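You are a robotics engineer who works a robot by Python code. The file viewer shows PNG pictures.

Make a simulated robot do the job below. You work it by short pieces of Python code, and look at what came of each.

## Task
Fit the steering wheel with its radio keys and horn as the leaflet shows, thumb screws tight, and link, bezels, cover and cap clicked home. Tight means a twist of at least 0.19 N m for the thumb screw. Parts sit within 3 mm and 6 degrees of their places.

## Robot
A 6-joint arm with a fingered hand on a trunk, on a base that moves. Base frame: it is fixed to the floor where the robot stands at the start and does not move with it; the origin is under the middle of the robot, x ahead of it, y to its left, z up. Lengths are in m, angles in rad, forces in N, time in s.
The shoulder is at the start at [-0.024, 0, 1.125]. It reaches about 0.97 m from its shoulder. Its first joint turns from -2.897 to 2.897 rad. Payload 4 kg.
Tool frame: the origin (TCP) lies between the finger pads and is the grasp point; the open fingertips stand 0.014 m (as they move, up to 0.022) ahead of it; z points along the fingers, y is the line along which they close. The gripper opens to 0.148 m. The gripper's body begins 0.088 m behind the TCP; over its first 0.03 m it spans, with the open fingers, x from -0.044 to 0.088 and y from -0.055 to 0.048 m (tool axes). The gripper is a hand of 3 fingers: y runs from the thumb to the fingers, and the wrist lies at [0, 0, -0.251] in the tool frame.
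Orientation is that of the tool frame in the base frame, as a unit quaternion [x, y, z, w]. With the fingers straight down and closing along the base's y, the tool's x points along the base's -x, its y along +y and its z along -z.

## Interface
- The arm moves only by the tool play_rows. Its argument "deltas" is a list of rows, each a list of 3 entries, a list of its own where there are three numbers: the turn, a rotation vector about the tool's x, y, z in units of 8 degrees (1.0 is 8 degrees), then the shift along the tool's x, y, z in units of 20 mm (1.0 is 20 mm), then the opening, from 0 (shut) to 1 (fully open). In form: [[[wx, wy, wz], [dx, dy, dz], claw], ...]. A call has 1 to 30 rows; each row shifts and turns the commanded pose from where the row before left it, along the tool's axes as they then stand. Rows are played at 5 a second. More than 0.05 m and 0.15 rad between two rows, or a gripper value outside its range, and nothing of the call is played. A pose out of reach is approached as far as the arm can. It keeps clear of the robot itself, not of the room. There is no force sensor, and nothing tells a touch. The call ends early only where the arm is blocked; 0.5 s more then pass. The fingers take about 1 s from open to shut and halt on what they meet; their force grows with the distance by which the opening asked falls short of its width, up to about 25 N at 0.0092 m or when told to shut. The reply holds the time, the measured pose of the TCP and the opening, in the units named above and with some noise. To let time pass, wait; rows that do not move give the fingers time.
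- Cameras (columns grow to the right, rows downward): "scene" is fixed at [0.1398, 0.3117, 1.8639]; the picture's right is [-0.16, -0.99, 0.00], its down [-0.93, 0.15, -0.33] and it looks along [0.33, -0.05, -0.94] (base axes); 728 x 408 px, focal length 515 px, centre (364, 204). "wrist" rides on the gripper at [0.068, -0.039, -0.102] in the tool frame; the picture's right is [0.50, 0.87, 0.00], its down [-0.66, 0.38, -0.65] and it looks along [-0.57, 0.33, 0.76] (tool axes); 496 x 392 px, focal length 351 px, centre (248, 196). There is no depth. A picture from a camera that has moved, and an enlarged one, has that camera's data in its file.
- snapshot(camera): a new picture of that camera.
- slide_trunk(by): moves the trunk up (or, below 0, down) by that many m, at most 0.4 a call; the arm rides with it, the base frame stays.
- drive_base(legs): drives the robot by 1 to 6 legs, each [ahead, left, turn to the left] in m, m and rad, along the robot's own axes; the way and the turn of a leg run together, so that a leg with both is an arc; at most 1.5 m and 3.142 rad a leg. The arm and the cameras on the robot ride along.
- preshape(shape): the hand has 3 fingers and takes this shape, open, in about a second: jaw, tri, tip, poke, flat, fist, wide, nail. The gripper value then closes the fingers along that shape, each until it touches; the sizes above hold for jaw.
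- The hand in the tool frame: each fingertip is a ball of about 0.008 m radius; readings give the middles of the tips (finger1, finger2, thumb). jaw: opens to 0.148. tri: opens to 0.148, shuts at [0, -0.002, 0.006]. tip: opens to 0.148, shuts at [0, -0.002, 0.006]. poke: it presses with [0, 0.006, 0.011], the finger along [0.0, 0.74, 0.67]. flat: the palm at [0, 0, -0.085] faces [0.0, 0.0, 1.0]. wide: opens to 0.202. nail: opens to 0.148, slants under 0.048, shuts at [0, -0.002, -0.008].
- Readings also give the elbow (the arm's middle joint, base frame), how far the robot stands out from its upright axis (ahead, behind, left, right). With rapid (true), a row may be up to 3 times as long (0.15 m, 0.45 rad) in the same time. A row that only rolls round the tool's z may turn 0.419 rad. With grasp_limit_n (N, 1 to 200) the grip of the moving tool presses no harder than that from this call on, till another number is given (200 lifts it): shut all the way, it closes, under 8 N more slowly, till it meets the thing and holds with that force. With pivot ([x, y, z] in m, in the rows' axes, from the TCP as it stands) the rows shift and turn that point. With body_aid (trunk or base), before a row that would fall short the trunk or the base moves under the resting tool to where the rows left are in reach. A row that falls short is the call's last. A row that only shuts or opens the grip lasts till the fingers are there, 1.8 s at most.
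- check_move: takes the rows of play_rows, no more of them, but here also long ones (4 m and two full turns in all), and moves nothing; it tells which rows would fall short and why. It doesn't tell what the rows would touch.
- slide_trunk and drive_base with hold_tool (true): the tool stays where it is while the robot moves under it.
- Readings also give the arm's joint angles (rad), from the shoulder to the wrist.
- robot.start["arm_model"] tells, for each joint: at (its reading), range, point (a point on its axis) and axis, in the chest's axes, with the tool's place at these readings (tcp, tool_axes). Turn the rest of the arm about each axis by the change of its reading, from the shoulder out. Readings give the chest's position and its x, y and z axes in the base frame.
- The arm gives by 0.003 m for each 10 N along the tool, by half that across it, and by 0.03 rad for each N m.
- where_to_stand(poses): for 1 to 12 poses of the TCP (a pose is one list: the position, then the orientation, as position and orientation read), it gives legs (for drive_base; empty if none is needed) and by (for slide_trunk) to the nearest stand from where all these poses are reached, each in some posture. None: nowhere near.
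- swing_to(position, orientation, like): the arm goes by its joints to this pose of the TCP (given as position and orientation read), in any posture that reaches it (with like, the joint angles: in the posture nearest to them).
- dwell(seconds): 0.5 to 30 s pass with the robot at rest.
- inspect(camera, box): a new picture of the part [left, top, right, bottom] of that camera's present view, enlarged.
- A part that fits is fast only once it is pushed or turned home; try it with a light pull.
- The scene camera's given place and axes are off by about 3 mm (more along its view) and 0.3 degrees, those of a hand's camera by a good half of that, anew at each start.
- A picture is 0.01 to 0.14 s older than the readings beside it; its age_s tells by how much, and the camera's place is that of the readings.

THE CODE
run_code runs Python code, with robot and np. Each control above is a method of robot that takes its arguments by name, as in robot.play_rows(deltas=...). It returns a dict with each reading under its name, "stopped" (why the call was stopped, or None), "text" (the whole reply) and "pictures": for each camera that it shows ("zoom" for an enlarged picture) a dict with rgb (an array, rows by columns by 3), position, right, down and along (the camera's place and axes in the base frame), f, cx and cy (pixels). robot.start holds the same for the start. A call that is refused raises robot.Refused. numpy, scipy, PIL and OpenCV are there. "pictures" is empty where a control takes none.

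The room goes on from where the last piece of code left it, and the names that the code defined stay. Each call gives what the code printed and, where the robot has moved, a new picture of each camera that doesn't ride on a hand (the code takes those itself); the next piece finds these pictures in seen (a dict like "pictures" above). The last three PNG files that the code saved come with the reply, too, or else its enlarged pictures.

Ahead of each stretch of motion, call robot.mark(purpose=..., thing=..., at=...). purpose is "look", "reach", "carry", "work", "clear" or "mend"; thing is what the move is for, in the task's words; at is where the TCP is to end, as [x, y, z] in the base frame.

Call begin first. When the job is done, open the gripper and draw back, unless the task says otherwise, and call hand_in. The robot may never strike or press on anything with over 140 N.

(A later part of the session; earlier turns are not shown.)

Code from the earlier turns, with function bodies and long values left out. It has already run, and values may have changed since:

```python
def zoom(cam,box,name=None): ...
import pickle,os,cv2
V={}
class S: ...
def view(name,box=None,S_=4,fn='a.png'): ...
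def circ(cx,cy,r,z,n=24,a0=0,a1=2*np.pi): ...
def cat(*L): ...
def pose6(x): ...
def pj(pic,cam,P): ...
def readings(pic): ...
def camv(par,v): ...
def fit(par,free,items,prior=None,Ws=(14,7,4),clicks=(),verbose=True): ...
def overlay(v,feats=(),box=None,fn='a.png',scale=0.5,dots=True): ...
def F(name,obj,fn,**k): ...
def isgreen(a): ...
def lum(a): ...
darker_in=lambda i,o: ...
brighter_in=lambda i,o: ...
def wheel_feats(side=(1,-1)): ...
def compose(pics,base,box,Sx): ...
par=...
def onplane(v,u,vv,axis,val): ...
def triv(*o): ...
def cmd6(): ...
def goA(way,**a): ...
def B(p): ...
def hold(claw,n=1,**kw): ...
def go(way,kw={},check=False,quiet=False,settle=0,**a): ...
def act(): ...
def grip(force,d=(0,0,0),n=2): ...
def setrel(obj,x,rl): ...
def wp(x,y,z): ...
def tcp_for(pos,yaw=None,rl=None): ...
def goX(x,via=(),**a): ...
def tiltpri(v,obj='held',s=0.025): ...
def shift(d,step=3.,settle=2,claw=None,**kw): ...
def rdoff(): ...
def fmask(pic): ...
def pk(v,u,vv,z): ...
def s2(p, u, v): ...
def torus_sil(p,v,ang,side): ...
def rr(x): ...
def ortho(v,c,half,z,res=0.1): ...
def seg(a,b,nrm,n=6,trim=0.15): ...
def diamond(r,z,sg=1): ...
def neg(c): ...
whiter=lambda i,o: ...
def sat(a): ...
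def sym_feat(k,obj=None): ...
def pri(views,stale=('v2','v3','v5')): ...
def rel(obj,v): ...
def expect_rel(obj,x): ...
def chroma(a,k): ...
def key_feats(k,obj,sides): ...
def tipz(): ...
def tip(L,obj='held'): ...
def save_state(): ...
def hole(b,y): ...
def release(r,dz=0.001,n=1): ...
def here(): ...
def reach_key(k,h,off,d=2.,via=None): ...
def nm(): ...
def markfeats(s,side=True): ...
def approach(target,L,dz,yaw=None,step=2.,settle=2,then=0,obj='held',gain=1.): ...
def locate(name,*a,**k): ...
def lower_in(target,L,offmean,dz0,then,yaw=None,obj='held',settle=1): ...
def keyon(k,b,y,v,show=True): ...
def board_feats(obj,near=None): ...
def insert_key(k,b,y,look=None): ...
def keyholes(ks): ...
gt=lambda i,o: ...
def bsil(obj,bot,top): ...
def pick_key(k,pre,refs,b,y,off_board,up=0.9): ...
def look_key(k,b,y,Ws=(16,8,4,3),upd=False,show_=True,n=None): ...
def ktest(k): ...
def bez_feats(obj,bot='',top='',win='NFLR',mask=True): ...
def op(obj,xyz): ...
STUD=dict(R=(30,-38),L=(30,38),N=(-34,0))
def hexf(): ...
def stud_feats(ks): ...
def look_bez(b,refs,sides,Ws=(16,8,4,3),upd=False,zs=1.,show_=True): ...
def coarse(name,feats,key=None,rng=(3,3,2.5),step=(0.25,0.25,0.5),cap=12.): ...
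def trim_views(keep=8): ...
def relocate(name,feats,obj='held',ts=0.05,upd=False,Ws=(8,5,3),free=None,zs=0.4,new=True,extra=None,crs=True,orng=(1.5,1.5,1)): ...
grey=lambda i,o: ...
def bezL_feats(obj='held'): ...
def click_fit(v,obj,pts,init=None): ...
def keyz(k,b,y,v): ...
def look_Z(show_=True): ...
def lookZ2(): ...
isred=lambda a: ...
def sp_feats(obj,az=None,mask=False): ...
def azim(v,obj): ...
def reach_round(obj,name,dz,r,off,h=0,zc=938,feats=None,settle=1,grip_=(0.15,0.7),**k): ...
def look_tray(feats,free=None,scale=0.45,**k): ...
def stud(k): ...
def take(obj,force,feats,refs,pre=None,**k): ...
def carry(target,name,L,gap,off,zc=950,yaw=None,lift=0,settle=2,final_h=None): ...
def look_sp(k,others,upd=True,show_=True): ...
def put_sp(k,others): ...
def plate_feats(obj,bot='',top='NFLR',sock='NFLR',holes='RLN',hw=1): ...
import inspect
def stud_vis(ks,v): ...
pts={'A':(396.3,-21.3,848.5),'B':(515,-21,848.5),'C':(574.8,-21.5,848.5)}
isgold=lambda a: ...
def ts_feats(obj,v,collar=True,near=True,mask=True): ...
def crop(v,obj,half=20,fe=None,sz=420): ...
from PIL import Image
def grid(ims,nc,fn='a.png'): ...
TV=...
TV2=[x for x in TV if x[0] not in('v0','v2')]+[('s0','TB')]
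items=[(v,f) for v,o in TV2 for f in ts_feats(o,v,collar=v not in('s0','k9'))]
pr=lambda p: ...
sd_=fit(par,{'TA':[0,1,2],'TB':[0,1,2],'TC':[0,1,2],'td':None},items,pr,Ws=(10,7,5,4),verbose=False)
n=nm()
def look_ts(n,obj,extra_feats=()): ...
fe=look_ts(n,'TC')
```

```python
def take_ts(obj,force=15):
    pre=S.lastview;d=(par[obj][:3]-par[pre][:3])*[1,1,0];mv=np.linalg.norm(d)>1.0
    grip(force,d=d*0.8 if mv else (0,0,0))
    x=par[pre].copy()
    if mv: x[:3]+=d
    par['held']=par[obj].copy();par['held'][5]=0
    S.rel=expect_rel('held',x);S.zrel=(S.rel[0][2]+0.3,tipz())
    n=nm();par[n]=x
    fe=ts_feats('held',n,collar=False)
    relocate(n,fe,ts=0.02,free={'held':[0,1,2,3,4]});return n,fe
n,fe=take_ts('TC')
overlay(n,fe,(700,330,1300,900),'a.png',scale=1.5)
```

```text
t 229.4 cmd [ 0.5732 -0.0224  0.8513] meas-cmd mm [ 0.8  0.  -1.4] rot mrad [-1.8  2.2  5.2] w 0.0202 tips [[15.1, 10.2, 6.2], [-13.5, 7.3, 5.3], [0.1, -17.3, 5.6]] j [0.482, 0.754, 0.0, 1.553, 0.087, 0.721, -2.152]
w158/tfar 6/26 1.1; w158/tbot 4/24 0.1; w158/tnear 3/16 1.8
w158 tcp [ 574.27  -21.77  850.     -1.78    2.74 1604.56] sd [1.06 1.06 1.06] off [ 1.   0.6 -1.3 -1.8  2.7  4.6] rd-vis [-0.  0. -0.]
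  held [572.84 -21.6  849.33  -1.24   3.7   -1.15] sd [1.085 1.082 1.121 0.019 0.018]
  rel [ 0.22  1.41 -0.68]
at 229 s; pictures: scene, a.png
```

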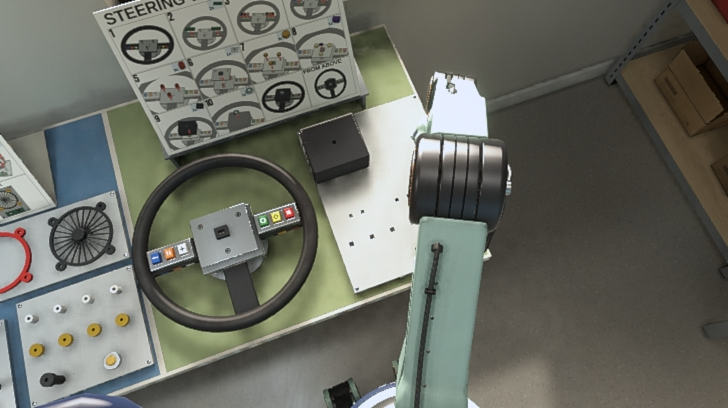

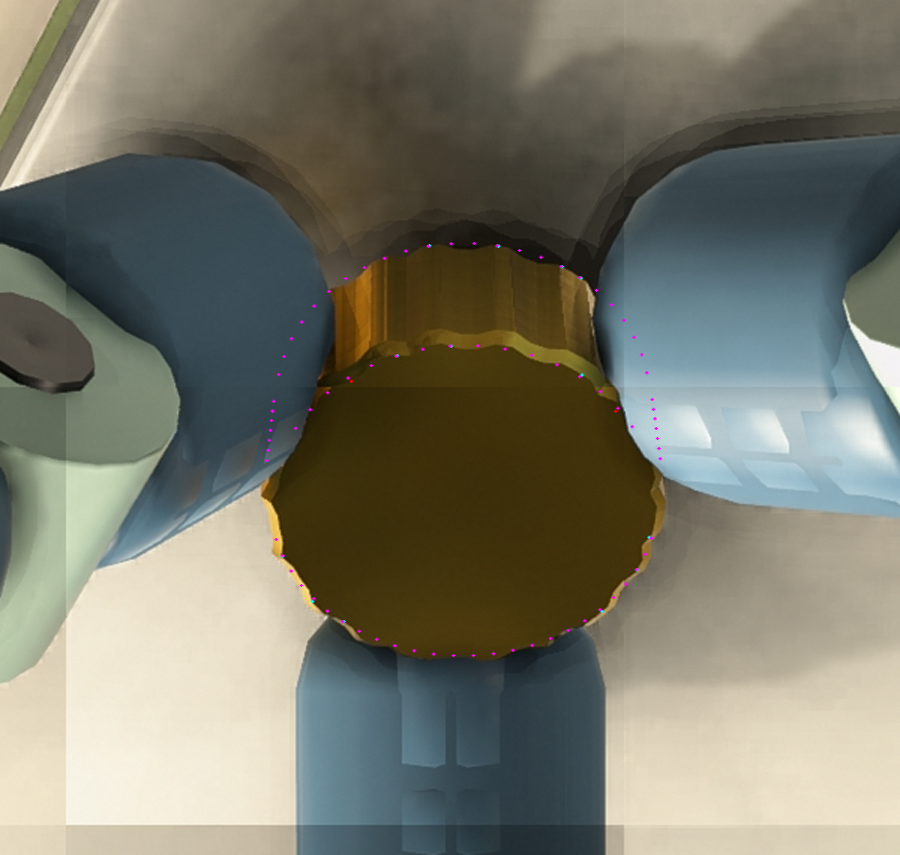

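```python
def tsh_feats(obj,v):
    az=azim(v,obj)
    return [F('tfar',obj,lambda p:circ(0,0,p['td'][0]-0.35,-0.2,44,az+np.pi-1.4,az+np.pi+1.4),thr=1.2,test=lambda i,o:isgold(i)&~isgold(o),mask=False),
      F('tbot',obj,lambda p:circ(0,0,p['td'][0]-0.1,-p['td'][1],20,az-0.6,az+0.6),thr=1.0,test=lambda i,o:isgold(i),mask=False),
      F('tnear',obj,lambda p:circ(0,0,p['td'][0]-p['td'][4]-0.1,0,20,az-0.7,az+0.7),thr=1.0,test=lambda i,o:isgold(i)&isgold(o),mask=False,w=0.5)]
fe=tsh_feats('held',n);relocate(n,fe,ts=0.02,free={'held':[0,1,2,3,4]},new=False,Ws=(8,6,5))
carry(stud('R'),'thumb screw',16,15,[-0.3,0.6,0.5],zc=950,lift=14,final_h=3.12)
print(S.last['text'][-420:-250])
n=nm();view(n,fn=None);V[n]['c6']=cmd6();V[n]['rd']=readings(V[n]);V[n]['tipz']=tipz()
a,b=V[n]['rd'];par[n]=(a+b)/2;setrel('held',par[n],S.rel)
par['plateW'][:]=[542.8,438.4,901.4,0,0,-0.002]
fe=tsh_feats('held',n)+plate_feats('plateW','','NFLR')+stud_feats('NLR')
overlay(n,fe,None,'a.png',scale=0.7)
```

```text
w158/tfar 24/44 0.9; w158/tbot 11/20 1.4; w158/tnear 10/20 1.6
w158 tcp [ 574.27  -21.77  850.     -1.78    2.74 1604.56] sd [1.06 1.06 1.06] off [ 1.   0.6 -1.3 -1.8  2.7  4.6] rd-vis [-0.  0. -0.]
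  held [573.05 -21.65 849.4    4.29  -3.76  -1.15] sd [1.081 1.075 1.106 0.016 0.014]
  rel [ 0.16  1.21 -0.6 ]
t 234.5 cmd [0.5733 0.401  0.9319] meas-cmd mm [-2.   1.8  2.2] rot mrad [ 1.  -4.4  4.9] w 0.0201 tips [[15.1, 10.2, 6.2], [-14.7, 9.0, 5.2], [-0.2, -15.9, 5.7]] j [-0.321, 0.511, 0.0, 1.73, -0.059, 0.773, -2.77]
0.0057]]
joint angles: [-0.321, 0.511, 0.0, 1.73, -0.059, 0.773, -2.77]
elbow: [0.2553, 0.3671, 1.4056]
joints allow a turn about the tool's z of: [5.76, -0.175]
trunk tr
at 235 s; pictures: scene, a.png
```

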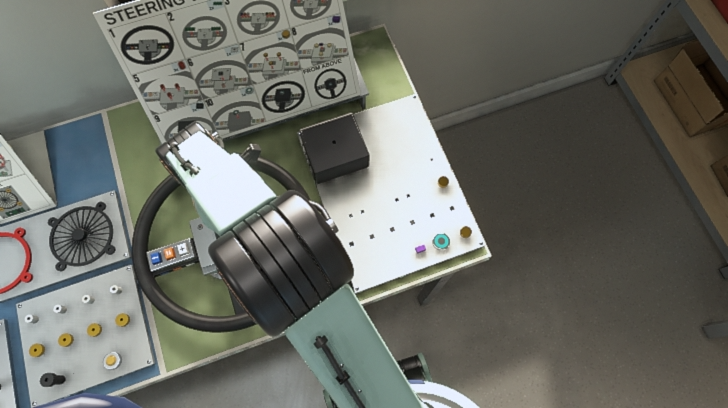

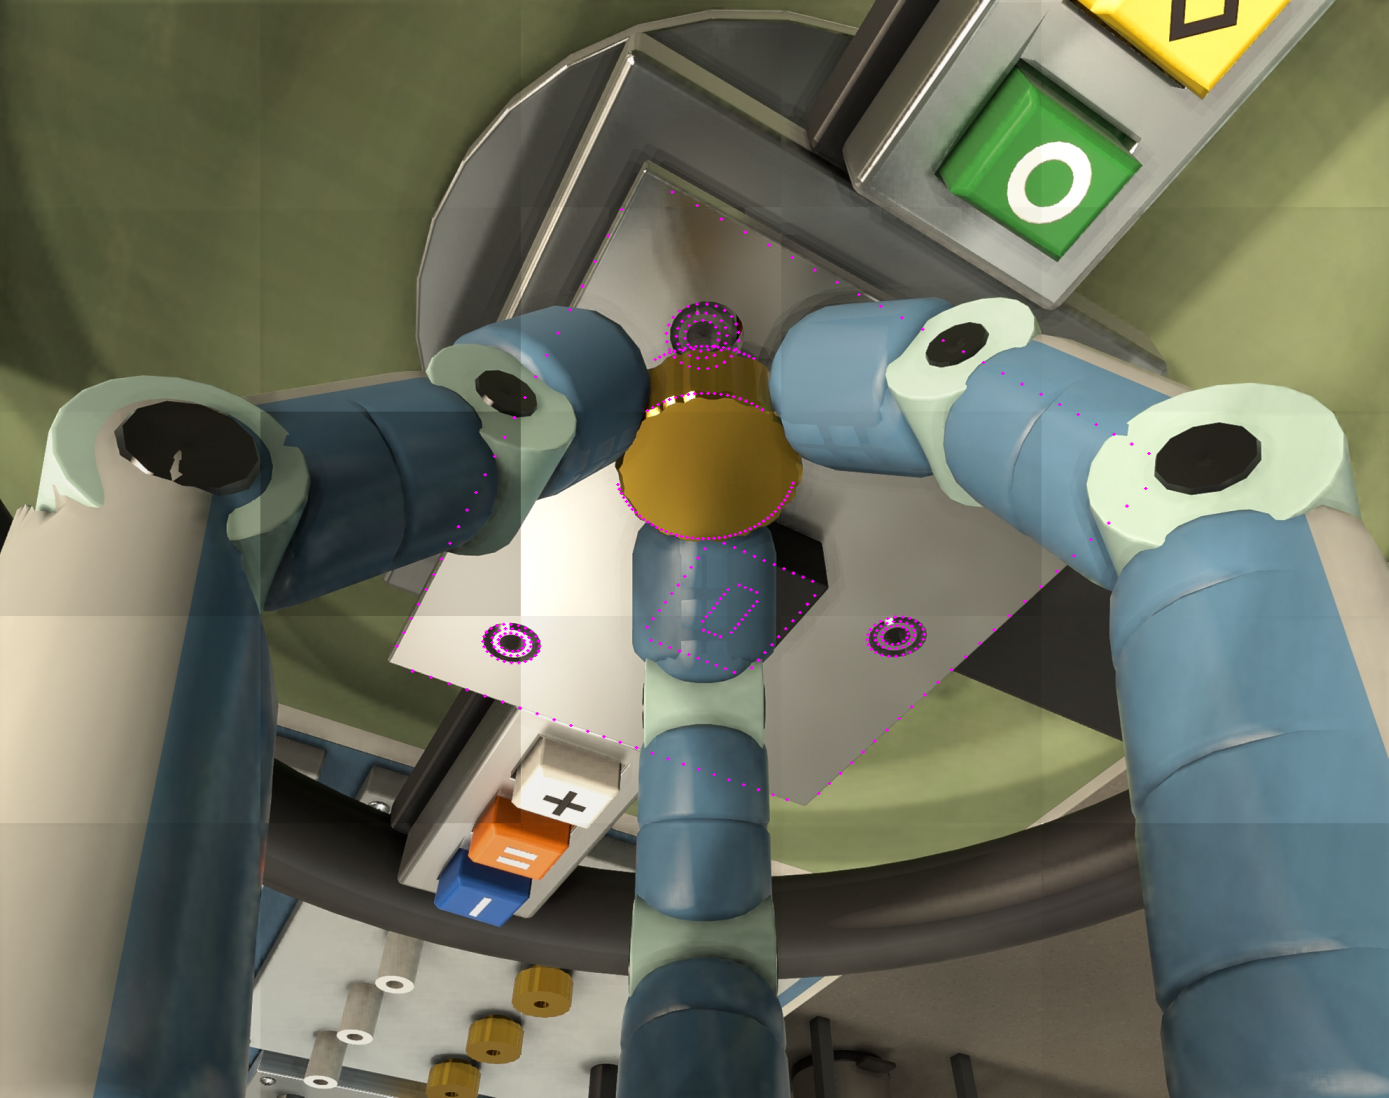

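```python
def hub_feats(v,studs='NLR',sides='NFLR'):
    c=camv(par,v)[0]-par['plateW'][:3]
    bot=''.join(s for s,ok in(('N',c[0]<-52),('F',c[0]>52),('L',c[1]>58),('R',c[1]<-58)) if ok and s in sides);top=''.join(s for s in sides if s not in bot)
    L=plate_feats('plateW',bot,top,'',studs)
    return L+[F('stud'+k,'wheel',lambda p,k=k:cat(circ(*STUD[k],p['st'][1],p['st'][0],14),circ(*STUD[k],p['st'][2],p['st'][0],18)),thr=1.5,W=0.6) for k in studs]
fe=tsh_feats('held',n)+hub_feats(n)
ex=lambda p:[(p['plateW'][[0,1,2,5]]-[542.8,438.4,901.4,-0.002])/[0.4,0.4,0.4,0.006]]
relocate(n,fe,ts=0.02,free={'held':[0,1,2,3,4],'plateW':[0,1,2,5]},new=False,extra=ex,Ws=(8,6,4))
print(tip(16)-stud('R'))
overlay(n,fe,(850,380,1200,800),'a.png',scale=2.4)
grid([crop(n,'held',fe=fe)]+[np.array(Image.fromarray(zoom('scene',[420,148,444,172])['rgb'][:,160:568]).resize((420,420)))],2,'b.png')
overlay(n,fe,(640,820,1400,1000),'c.png',scale=2)
```

```text
w159/tfar 22/44 0.9; w159/tbot 13/20 0.9; w159/tnear 7/20 1.7; w159/pholes 61/72 0.3; w159/psil 29/96 0.4; w159/studN 28/32 0.1; w159/studL 26/32 0.2; w159/studR 22/32 0.2
w159 tcp [ 571.97  403.31  932.7     0.32   -2.66 3125.75] sd [0.1  0.14 0.24] off [-1.4  2.3  0.8  0.3 -2.7  5.7] rd-vis [-0.2 -0.3  0.6]
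  held [ 571.11  402.31  932.14   -0.92   -3.64 1519.61] sd [0.194 0.252 0.393 0.017 0.017]
  plateW [542.92 438.08 901.26   0.     0.    -6.31] sd [0.113 0.165 0.195 0.002]
  rel [ 0.85  1.02 -0.56]
[-1.6029  1.8017 15.316 ]
at 235 s; pictures: a.png, b.png, c.png
```

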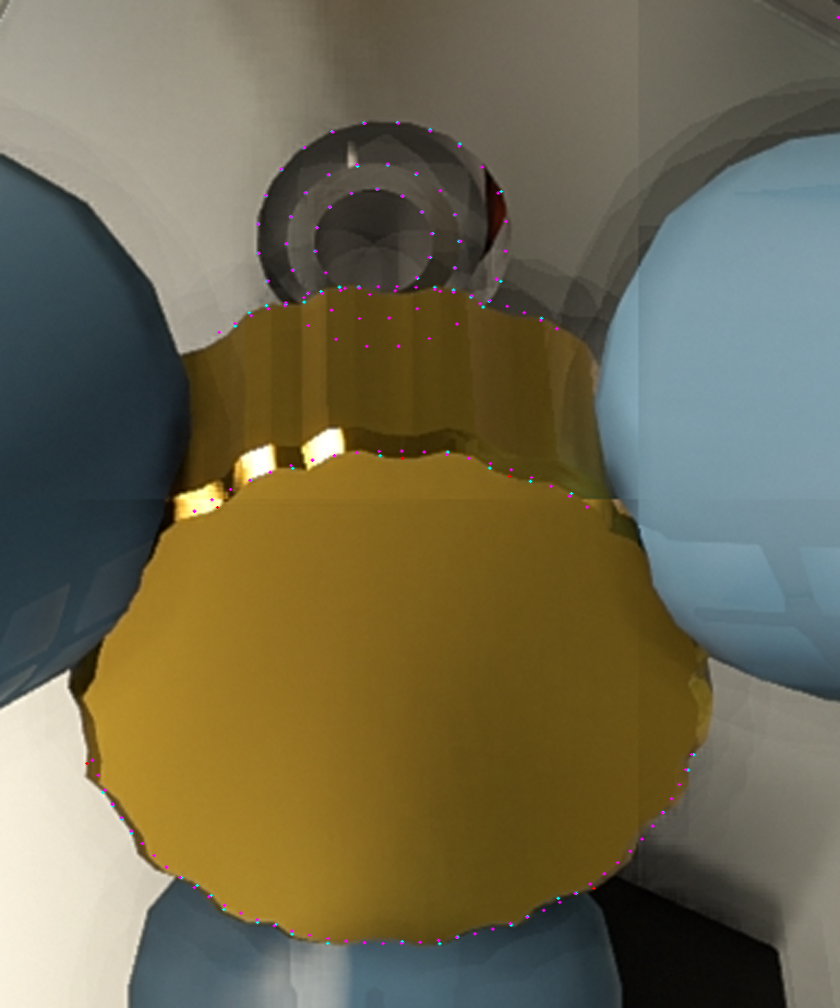

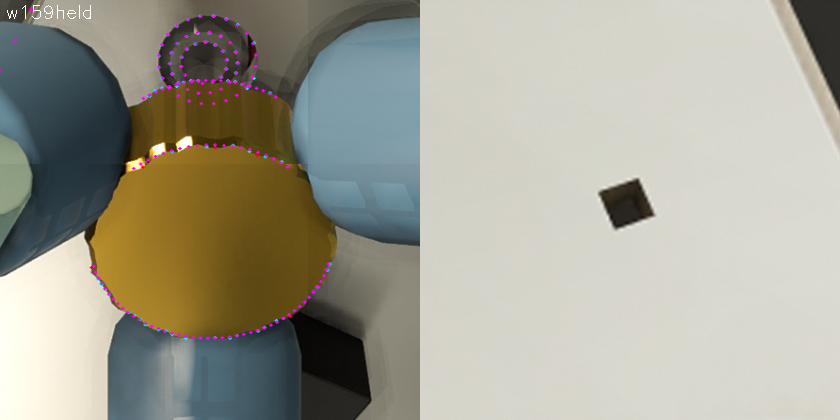

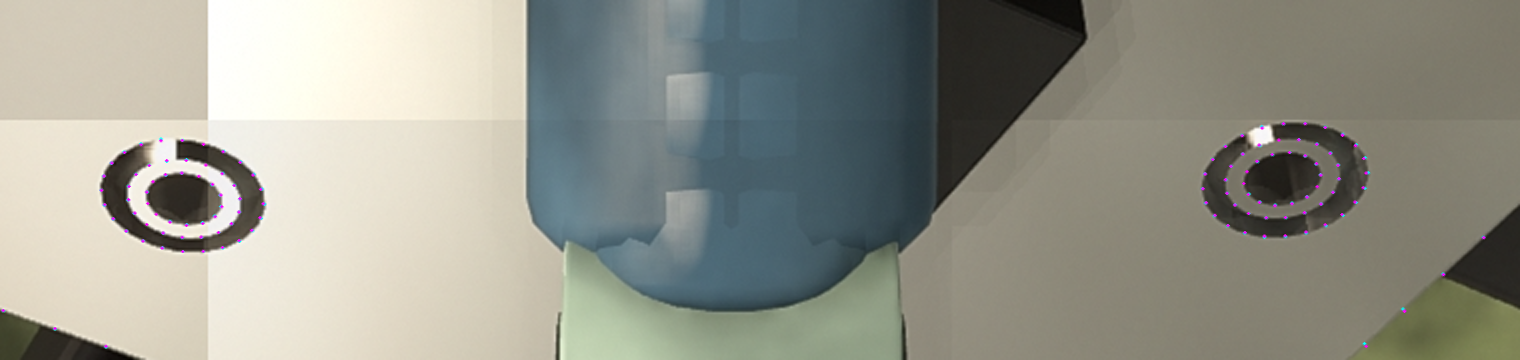

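```python
def outline(v,obj,angs,z=0,r0=10.2,r1=12.6):
    rr=np.arange(r0,r1,0.04);p,R=pose6(par[obj]);out=[]
    im=cv2.GaussianBlur(V[v]['rgb'].astype(np.float32),(0,0),0.8)
    A,Rr=np.meshgrid(angs,rr,indexing='ij');P=p+np.c_[(Rr*np.cos(A)).ravel(),(Rr*np.sin(A)).ravel(),np.full(A.size,z)]
    q=(pj(V[v],camv(par,v),P)-0.5).reshape(A.shape+(2,)).astype(np.float32)
    return cv2.remap(im,q[...,0],q[...,1],cv2.INTER_CUBIC),rr
angs=np.radians(np.arange(0,360,0.5))
ims=[]
for v,o in(('w159','held'),('w157','TC')):
    a,rr=outline(v,o,angs);a=a.transpose(1,0,2)[::-1];ims.append(cv2.resize(np.clip(a*1.3,0,255).astype(np.uint8),(1440,240)))
Image.fromarray(np.vstack(ims)).save('a.png')
Image.fromarray(np.hstack([ortho('w159',par['held'],15,par['held'][2],0.04),ortho('w157',par['TC'],15,par['TC'][2],0.04)])).save('b.png')
```

```text
at 235 s; pictures: a.png, b.png
```

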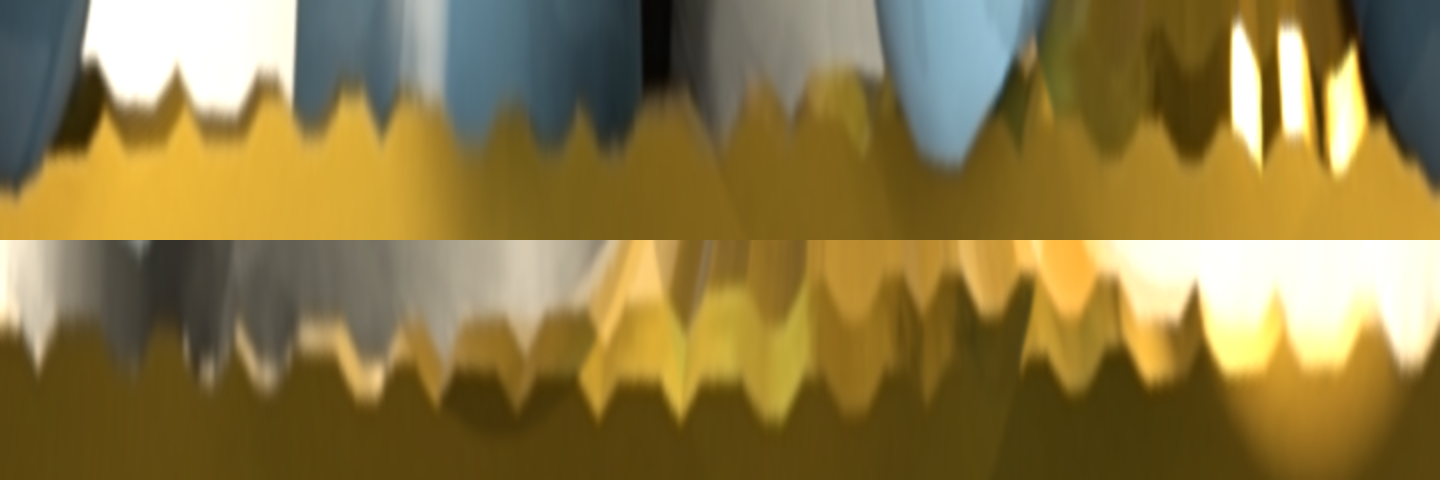

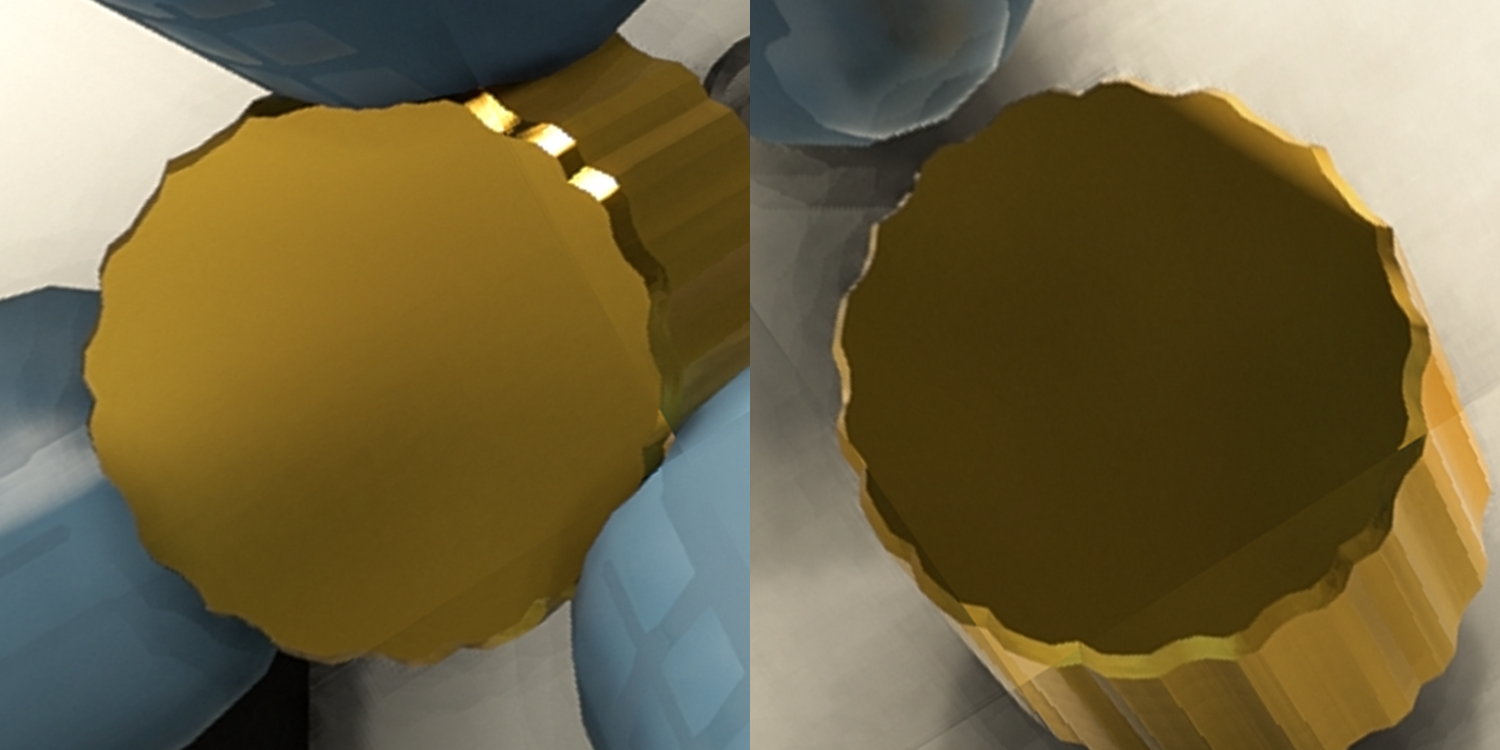

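```python
def kphase(v,obj='held'):
    az=azim(v,obj)+par[obj][5];an=az+np.pi+np.radians(np.arange(-62,62,0.5))
    a,rr=outline(v,obj,an,r0=10.3,r1=12.7);g=chroma(a,'gold');g=cv2.GaussianBlur(g,(0,0),1.0)
    lo=g[:,-4:].mean(1,keepdims=True);hi=g[:,:6].mean(1,keepdims=True);r=rr[0]+0.04*np.clip((g-lo)/(hi-lo+1e-6),0,1).sum(1)
    A=np.c_[np.ones_like(an),np.cos(an),np.sin(an),np.cos(18*an),np.sin(18*an)];c=np.linalg.lstsq(A,r,rcond=None)[0]
    return round(float(np.degrees(np.arctan2(c[4],c[3]))/18%20),2),round(float(np.hypot(c[3],c[4])),2)
print(kphase('w159'),kphase('w158'),kphase('w157','TC'),np.degrees(par['w159'][5]-par['w158'][5])%20)
z=zoom('scene',[255,40,295,72]);Image.fromarray(z['rgb']).resize((1456,816)).save('a.png')
z=zoom('scene',[265,20,305,50]);Image.fromarray(z['rgb']).resize((1456,816)).save('b.png')
```

```text
(6.59, 0.17) (10.1, 0.0) (0.4, 0.18) 7.157661618791096
at 235 s; pictures: a.png, b.png
```

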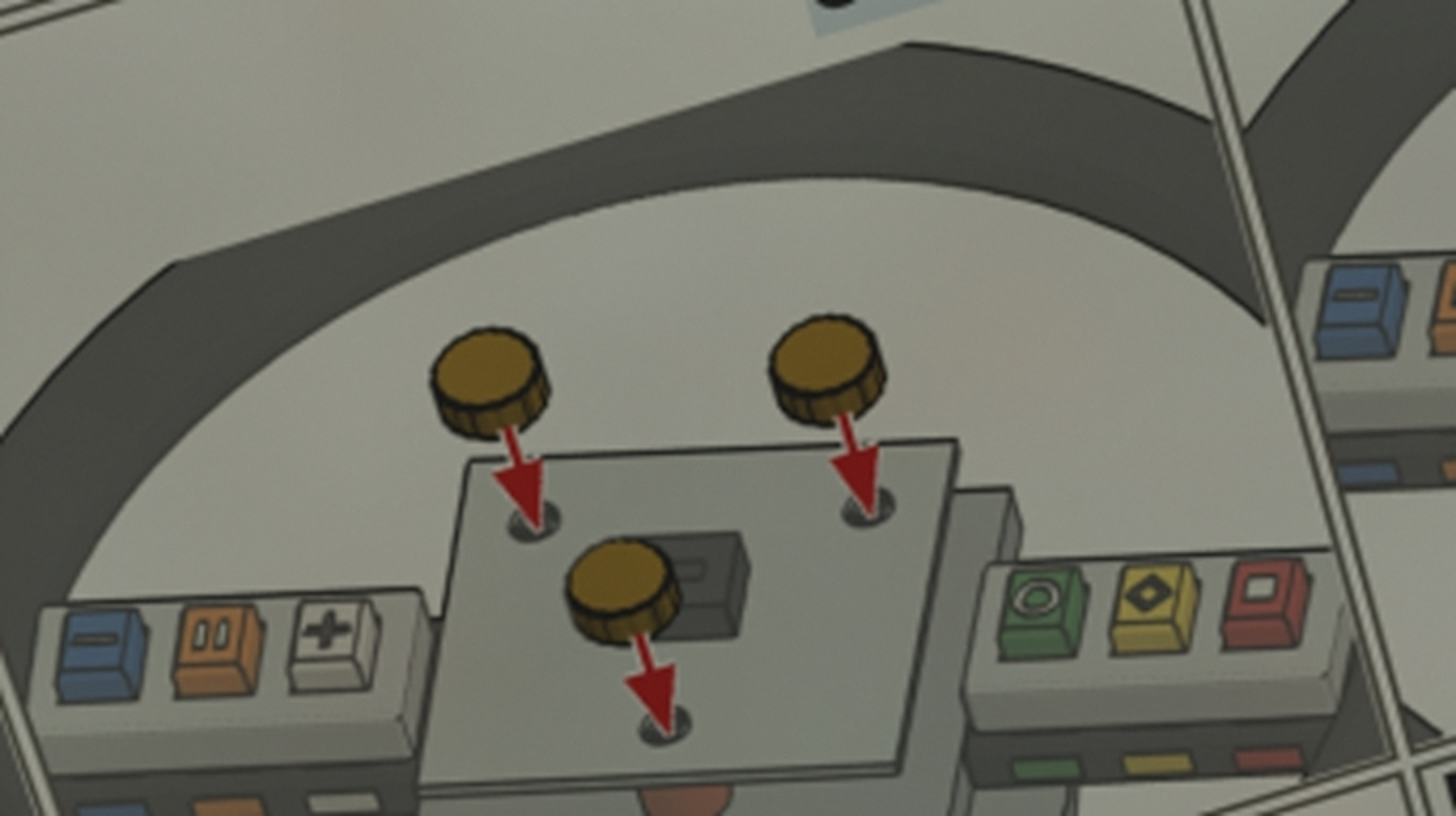

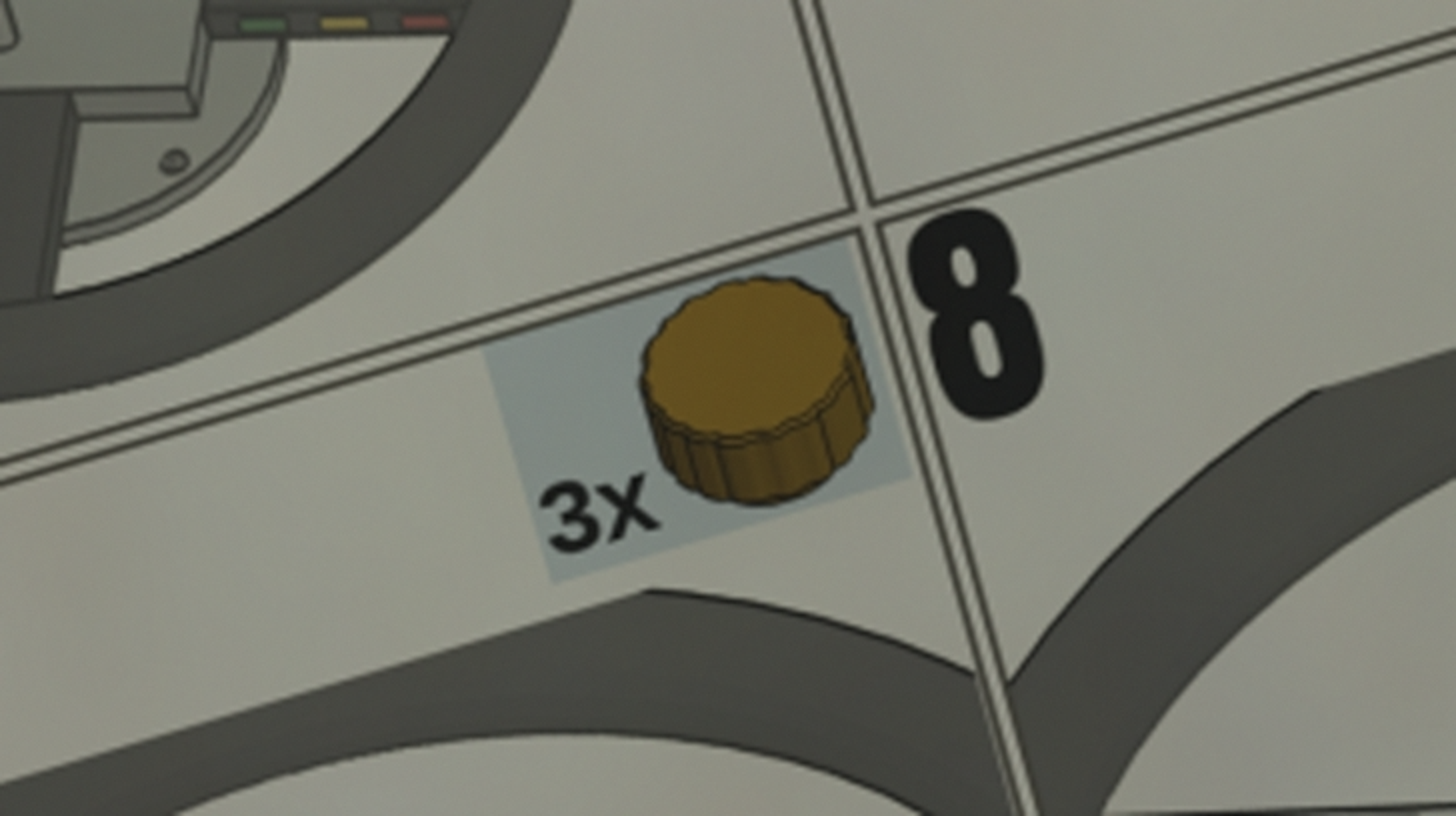

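```python
def look_screw(k,L=16,show_=True,studs=None,sides='NFLR',crs=True):
    n=nm();view(n,fn=None);V[n]['c6']=cmd6();V[n]['rd']=readings(V[n]);V[n]['tipz']=tipz();trim_views()
    a,b=V[n]['rd'];par[n]=(a+b)/2;setrel('held',par[n],S.rel)
    fe=tsh_feats('held',n)+hub_feats(n,studs if studs is not None else ''.join(s for s in FREE if s!=k),sides)+EXTRA(n)
    relocate(n,fe,ts=0.02,free={'held':[0,1,2,3,4]},new=False,Ws=(8,6,4),crs=crs)
    ph=kphase(n);V[n]['held']=par['held'].copy()
    print('   collar-stud',(tip(L)-stud(k)).round(2),'top-stud',(par['held'][:3]-stud(k)).round(2),'phase world',ph,'in hand',round((ph[0]-np.degrees(par[n][5]))%20,1))
    if show_: overlay(n,fe,None,'a.png',scale=0.5);overlay(n,fe,(820,400,1200,820),'b.png',scale=1.8)
    return n
FREE='NLR';EXTRA=lambda n:[]
S.lastview='w159'
approach(stud('R'),16,7.8,gain=0.85,step=2.5)
n=look_screw('R')
```

```text
shift [ 1.36 -1.53 -7.8 ] 0
t 235.8 cmd [0.5747 0.3995 0.9241] meas-cmd mm [-1.7  1.1  1. ] rot mrad [ 1.  -4.4  4.9] w 0.0193 tips [[14.8, 11.9, 6.1], [-14.5, 9.2, 5.1], [-0.1, -16.2, 6.1]] j [-0.316, 0.525, 0.0, 1.731, -0.059, 0.757, -2.773]
w160/tfar 21/44 1.2; w160/tbot 9/20 1.5; w160/tnear 8/20 0.7; w160/pholes 47/48 0.3; w160/psil 33/96 0.4; w160/studN 31/32 0.1; w160/studL 26/32 0.3
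w160 tcp [ 573.02  401.74  924.34    1.02   -2.78 3125.52] sd [0.16 0.18 0.2 ] off [-1.7  2.3  0.2  1.  -2.8  5.5] rd-vis [ 0.3 -0.4  0.5]
  held [ 571.69  400.75  923.59    0.99   -3.84 1519.6 ] sd [0.229 0.283 0.378 0.015 0.017]
  rel [ 1.31  1.01 -0.75]
   collar-stud [-1.02  0.27  6.76] top-stud [-1.08  0.26 22.76] phase world (6.99, 0.16) in hand 7.9
at 236 s; pictures: scene, a.png, b.png
```

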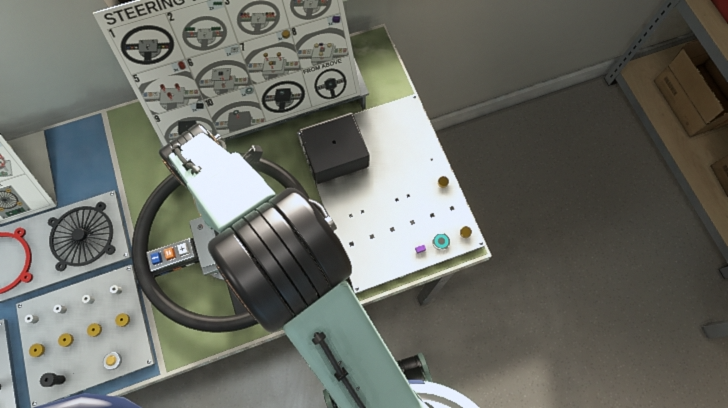

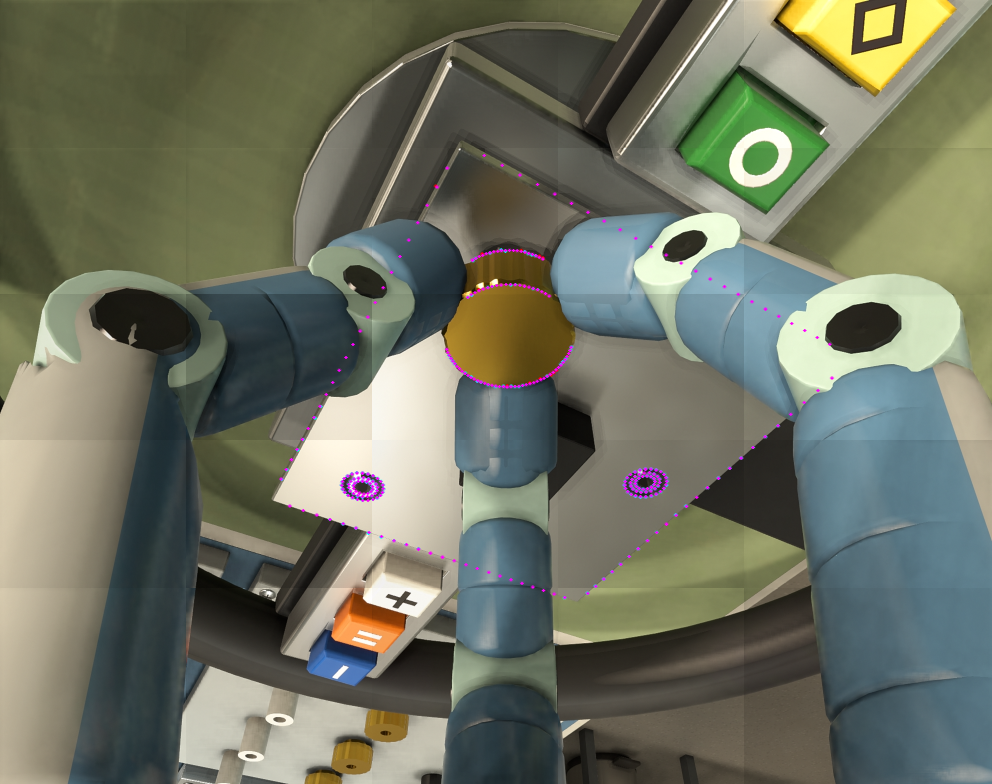

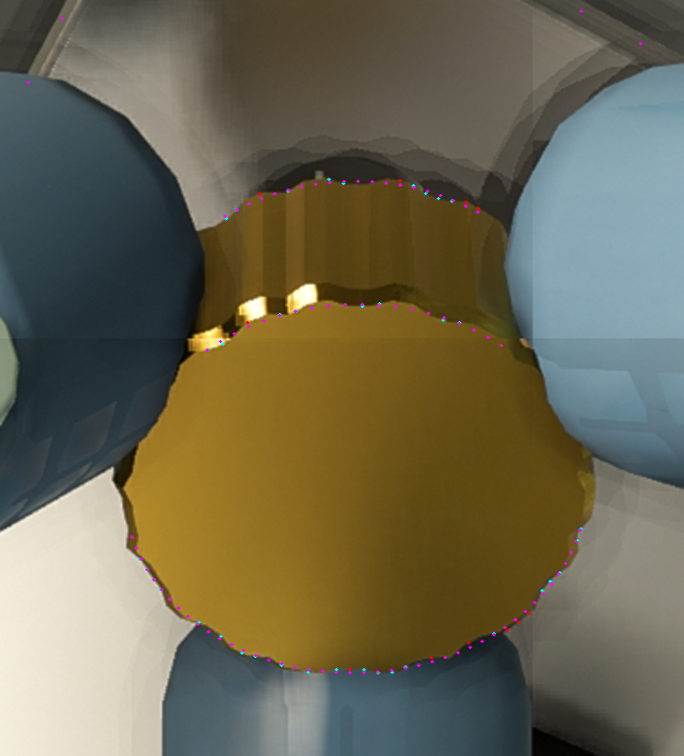

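```python
par['tl']=np.array([11.8,0.2,0.6,10.65])  # mean R, lobe amplitude, chamfer, height
def lobe(p,a0,a1,n,dr,z):
    a=np.linspace(a0,a1,n);r=p['tl'][0]+p['tl'][1]*np.cos(18*a)+dr;d=-18*p['tl'][1]*np.sin(18*a)*0.5
    e=np.c_[np.cos(a),np.sin(a),0*a];t=np.c_[-np.sin(a),np.cos(a),0*a];N=e-t*(d/r)[:,None];N/=np.linalg.norm(N,axis=1)[:,None]
    return e*r[:,None]+[0,0,z],N
def tl_feats(obj,v,held=True,mask=False):
    az=azim(v,obj);w=(1.35,0.58,0.68) if held else (1.5,1.3,1.3)
    return [F('tfar',obj,lambda p:lobe(p,az+np.pi-w[0],az+np.pi+w[0],70,0,-p['tl'][2]),thr=1.2,test=lambda i,o:isgold(i)&~isgold(o),mask=mask),
      F('tbot',obj,lambda p:lobe(p,az-w[1],az+w[1],30,0,-p['tl'][3]),thr=1.0,test=lambda i,o:isgold(i),mask=mask),
      F('tnear',obj,lambda p:lobe(p,az-w[2],az+w[2],30,-p['tl'][2],0),thr=1.0,test=lambda i,o:isgold(i)&isgold(o),mask=mask,w=0.5,W=0.7)]
def set_phase(v,obj):
    ph=np.radians(kphase(v,obj)[0]);st=np.radians(20);par[obj][5]+=(ph-par[obj][5]+st/2)%st-st/2
set_phase('w157','TC')
for o,v in(('TA','w150'),('TB','z1')): print(kphase(v,o));set_phase(v,o)
# in-hand poses per view
for v in('w158','w159','w160'):
    setrel('K'+v,par[v],S.rel);set_phase(v,'K'+v)
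items=[(v,f) for v,o in[('w157','TC'),('z1','TC'),('z6','TC'),('w150','TA'),('k8','TA'),('z1','TB'),('v12','TB'),('k9','TB')] for f in tl_feats(o,v,False,mask=v!='w157')]
items+=[(v,f) for v in('w158','w159','w160') for f in tl_feats('K'+v,v)]
x157=par['w157'].copy()
pr=lambda p:[[(p['TA'][2]-p['TB'][2])/0.1,(p['TC'][2]-p['TB'][2])/0.1],(p['w157'][:3]-x157[:3])/2]+[p['K'+v][3:5]/0.01 for v in('w158','w159','w160')]
fr={'TA':[0,1,2,5],'TB':[0,1,2,5],'TC':[0,1,2,5],'tl':None,'w157':[0,1,2]};fr.update({'K'+v:None for v in('w158','w159','w160')})
sd_=fit(par,fr,items,pr,Ws=(7,5,4,3))
print(par['tl'],sd_['tl'],par['TA'],par['TB'],par['TC'])
print('w157',expect_rel('TC',par['w157'])[0])
for v in('w158','w159','w160'): print(v,rel('K'+v,v)[0].round(2),par['K'+v].round(3),sd_['K'+v],np.degrees(par['K'+v][5]-par[v][5])%20)
grid([crop(v,'K'+v,half=15,fe=tl_feats('K'+v,v),sz=600) for v in('w158','w159','w160')],3)
```

```text
(18.58, 0.22)
(19.43, 0.14)
w157/tfar 36/70 0.5; w157/tbot 17/30 0.3; w157/tnear 19/30 1.1; z1/tfar 22/70 0.8; z1/tbot 26/30 0.3; z1/tnear 18/30 0.5; z6/tbot 24/30 0.2; z6/tnear 21/30 0.1; w150/tfar 7/70 0.4; w150/tbot 22/30 0.4; w150/tnear 20/30 0.4; k8/tfar 28/70 0.6; k8/tbot 20/30 0.4; k8/tnear 12/30 0.6; z1/tfar 27/70 0.4; z1/tbot 27/30 0.4; z1/tnear 19/30 0.4; v12/tfar 12/70 0.5; v12/tbot 20/30 0.4; v12/tnear 17/30 0.6; k9/tfar 13/70 0.8; k9/tbot 14/30 0.9; k9/tnear 15/30 0.7; w158/tfar 32/70 0.7; w158/tbot 8/30 0.8; w158/tnear 5/30 1.3; w159/tfar 44/70 0.5; w159/tbot 20/30 0.3; w159/tnear 17/30 0.4; w160/tfar 47/70 0.4; w160/tbot 21/30 0.3; w160/tnear 17/30 0.5
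[11.7318  0.1901  0.4564 10.7235] [0.0581, 0.0237, 0.065, 0.079] [396.3208 -21.0525 850.0129   0.       0.       0.0241] [514.4376 -21.3878 850.0161   0.       0.       0.0206] [574.4364 -21.515  850.0101   0.       0.       0.035 ]
w157 [-0.7786  0.8199 -0.8457]
w158 [ 0.31  1.   -0.84] [573.255 -21.492 849.171   0.     -0.002  -0.016] [0.3786, 0.2311, 0.582, 0.0095, 0.0097, 0.0483] 7.1506556261387
w159 [ 0.86  0.94 -0.57] [571.104 402.389 932.13   -0.001  -0.001   1.544] [0.1703, 0.2459, 0.4118, 0.008, 0.0093, 0.0334] 9.346988333400134
w160 [ 1.13  1.18 -0.5 ] [571.868 400.578 923.836   0.      0.      1.534] [0.1635, 0.2535, 0.414, 0.0082, 0.0091, 0.0333] 8.789653703134746
at 236 s; pictures: a.png
```

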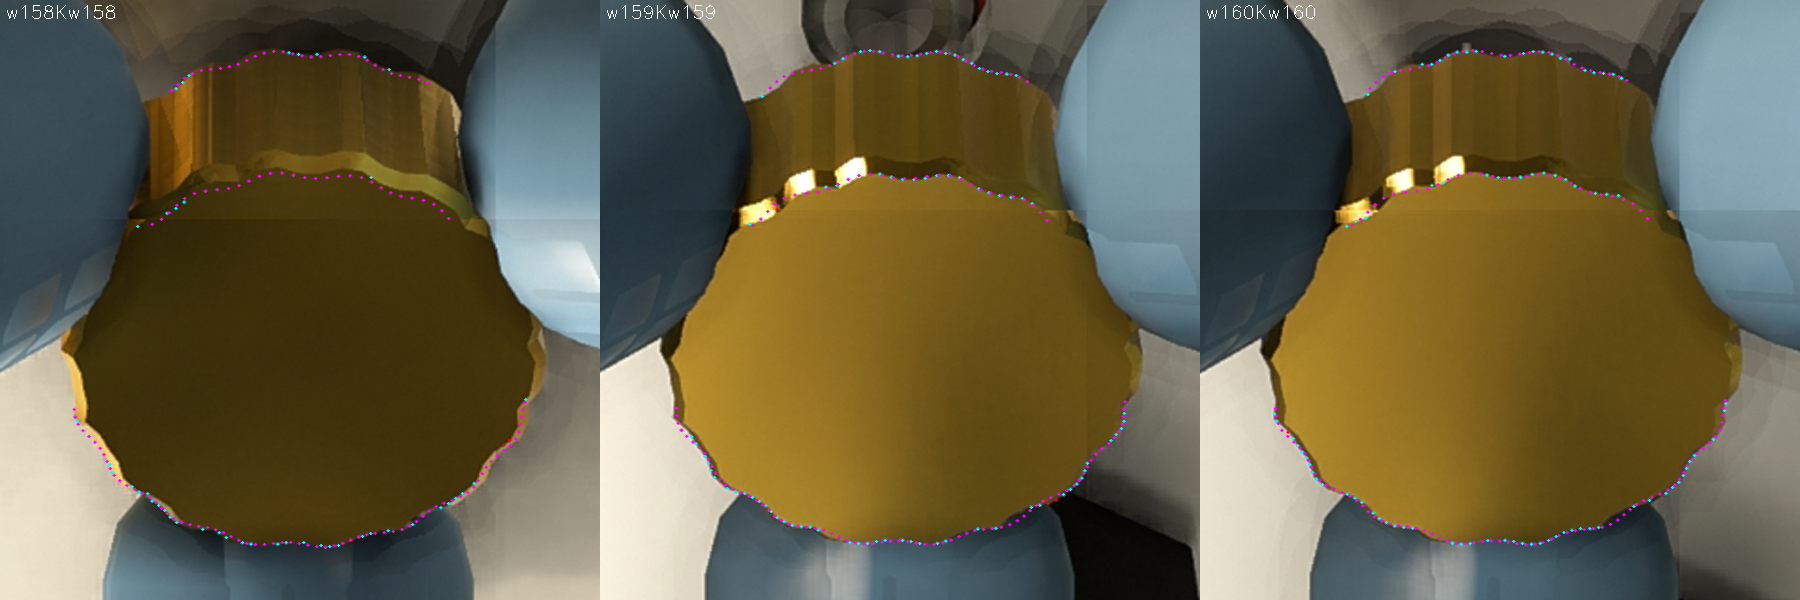

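```python
def look_screw(k,L=16,show_=True,studs=None,sides='NFLR',crs=True,new=True,n=None):
    if new: n=nm();view(n,fn=None);V[n]['c6']=cmd6();V[n]['rd']=readings(V[n]);V[n]['tipz']=tipz();trim_views()
    a,b=V[n]['rd'];par[n]=(a+b)/2;setrel('held',par[n],S.rel)
    fx=hub_feats(n,studs if studs is not None else ''.join(s for s in FREE if s!=k),sides)+EXTRA(n)
    coarse(n,fx);setrel('held',par[n],S.rel);par['held'][3:5]=0
    coarse(n,tsh_feats('held',n),'held',rng=(2,2,0.5));set_phase(n,'held');S.rel=rel('held',n)
    fe=tl_feats('held',n)+fx;x0=par[n].copy()
    def pr(p):
        r=rel('held',n);return [(p[n]-a)/[1.5,1.5,1.5,.003,.003,.003],(p[n]-b)/[1.5,1.5,1.5,.003,.003,.003],r[1][:2,2]/0.02,[(r[0][2]-S.zrel[0])/ZS]]
    sd_=fit(par,{n:None,'held':None},[(n,f) for f in fe],pr,Ws=(7,5,4,3),verbose=False);S.lastview=n;S.rel=rel('held',n)
    o=(par[n]-V[n]['c6'])*[1,1,1,1e3,1e3,1e3];V[n]['held']=par['held'].copy();ph=np.degrees(par['held'][5])%20
    print(n,'tcp',par[n].round(2),'off',o.round(1),'sd',np.round(sd_[n][:3],2),np.round(sd_['held'][:3],2),'rel',S.rel[0].round(2),'tilt',(1e3*par['held'][3:5]).round())
    print('   collar-stud',(tip(L)-stud(k)).round(2),'top-stud',(par['held'][:3]-stud(k)).round(2),'phase world',round(ph,1),kphase(n),'in hand',round((ph-np.degrees(par[n][5]))%20,1))
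    if show_: overlay(n,fe,None,'a.png',scale=0.5);overlay(n,fe,(820,400,1200,820),'b.png',scale=1.8)
    return n
ZS=0.6
par['held']=par['Kw160'].copy();S.rel=rel('held','w160');S.zrel=(-0.6,tipz());S.lastview='w160'
approach(stud('R')+[0.05,0,0],16,4.5,gain=1.0,step=1.5)
n=look_screw('R')
```

```text
shift [ 0.95 -0.09 -4.5 ] 0
t 237.5 cmd [0.5757 0.3994 0.9196] meas-cmd mm [-1.6  1.5  0.7] rot mrad [ 2.5 -3.1  4.9] w 0.0196 tips [[14.8, 11.9, 6.1], [-14.5, 9.2, 5.1], [-0.7, -16.8, 4.8]] j [-0.316, 0.534, 0.0, 1.728, -0.059, 0.752, -2.773]
w161 tcp [573.89 401.77 920.38   0.    -0.     3.13] off [-1.8  2.4  0.8  1.4 -2.6  5.2] sd [0.16 0.18 0.2 ] [0.21 0.24 0.35] rel [ 1.35  1.04 -0.52] tilt [-4. -4.]
   collar-stud [-0.18  0.2   3.03] top-stud [-0.25  0.26 19.03] phase world 8.1 (6.87, 0.16) in hand 9.0
at 237 s; pictures: scene, a.png, b.png
```

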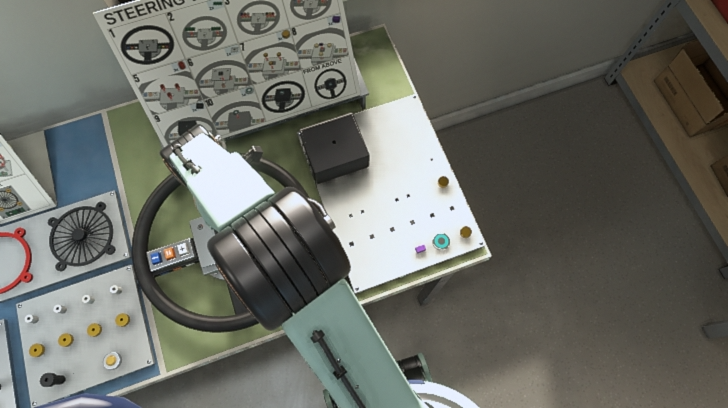

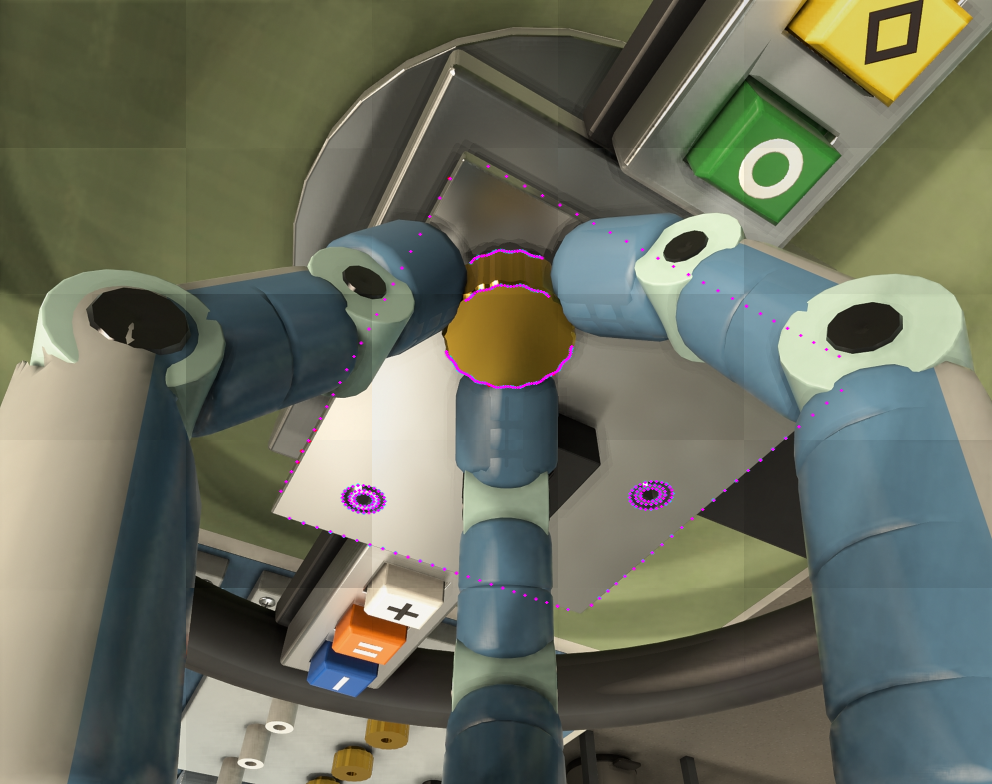

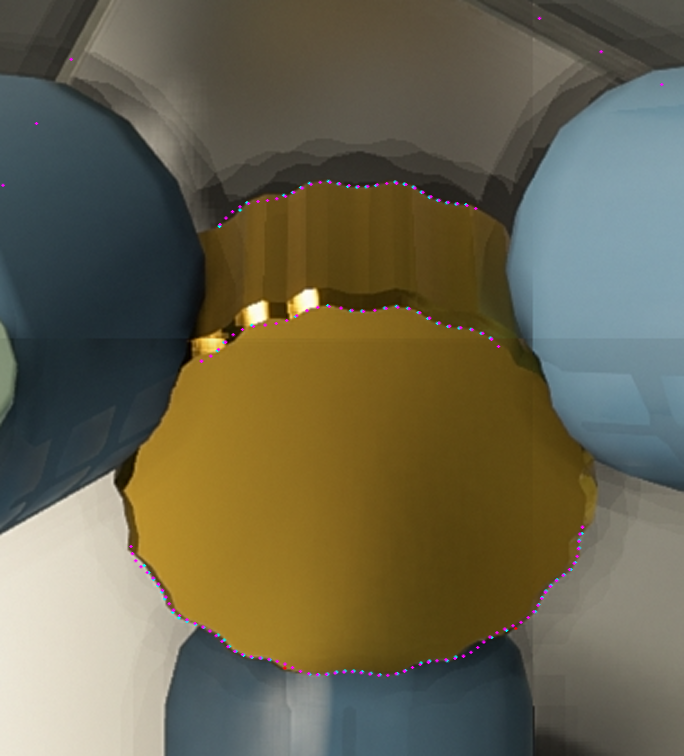

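```python
robot.mark(purpose='work',thing='thumb screw',at=B(par[n][:3]-[0,0,1.6]))
shift([0.1,-0.1,-1.6],step=1.0)
n=look_screw('R')
```

```text
t 238.8 cmd [0.5758 0.3993 0.918 ] meas-cmd mm [-0.4  2.5  2.4] rot mrad [ 2.5 -3.1  4.9] w 0.0201 tips [[15.2, 10.9, 5.2], [-14.5, 9.2, 5.1], [-0.4, -14.8, 4.7]] j [-0.314, 0.538, 0.0, 1.726, -0.059, 0.75, -2.775]
w162 tcp [574.32 401.7  919.68   0.    -0.     3.13] off [-1.4  2.4  1.7  2.2 -2.   5.9] sd [0.16 0.18 0.2 ] [0.22 0.24 0.35] rel [ 1.85  0.89 -0.07] tilt [ 1. -3.]
   collar-stud [-0.25  0.37  2.78] top-stud [-0.31  0.35 18.78] phase world 8.2 (6.75, 0.16) in hand 9.1
at 239 s; pictures: scene, a.png, b.png
```

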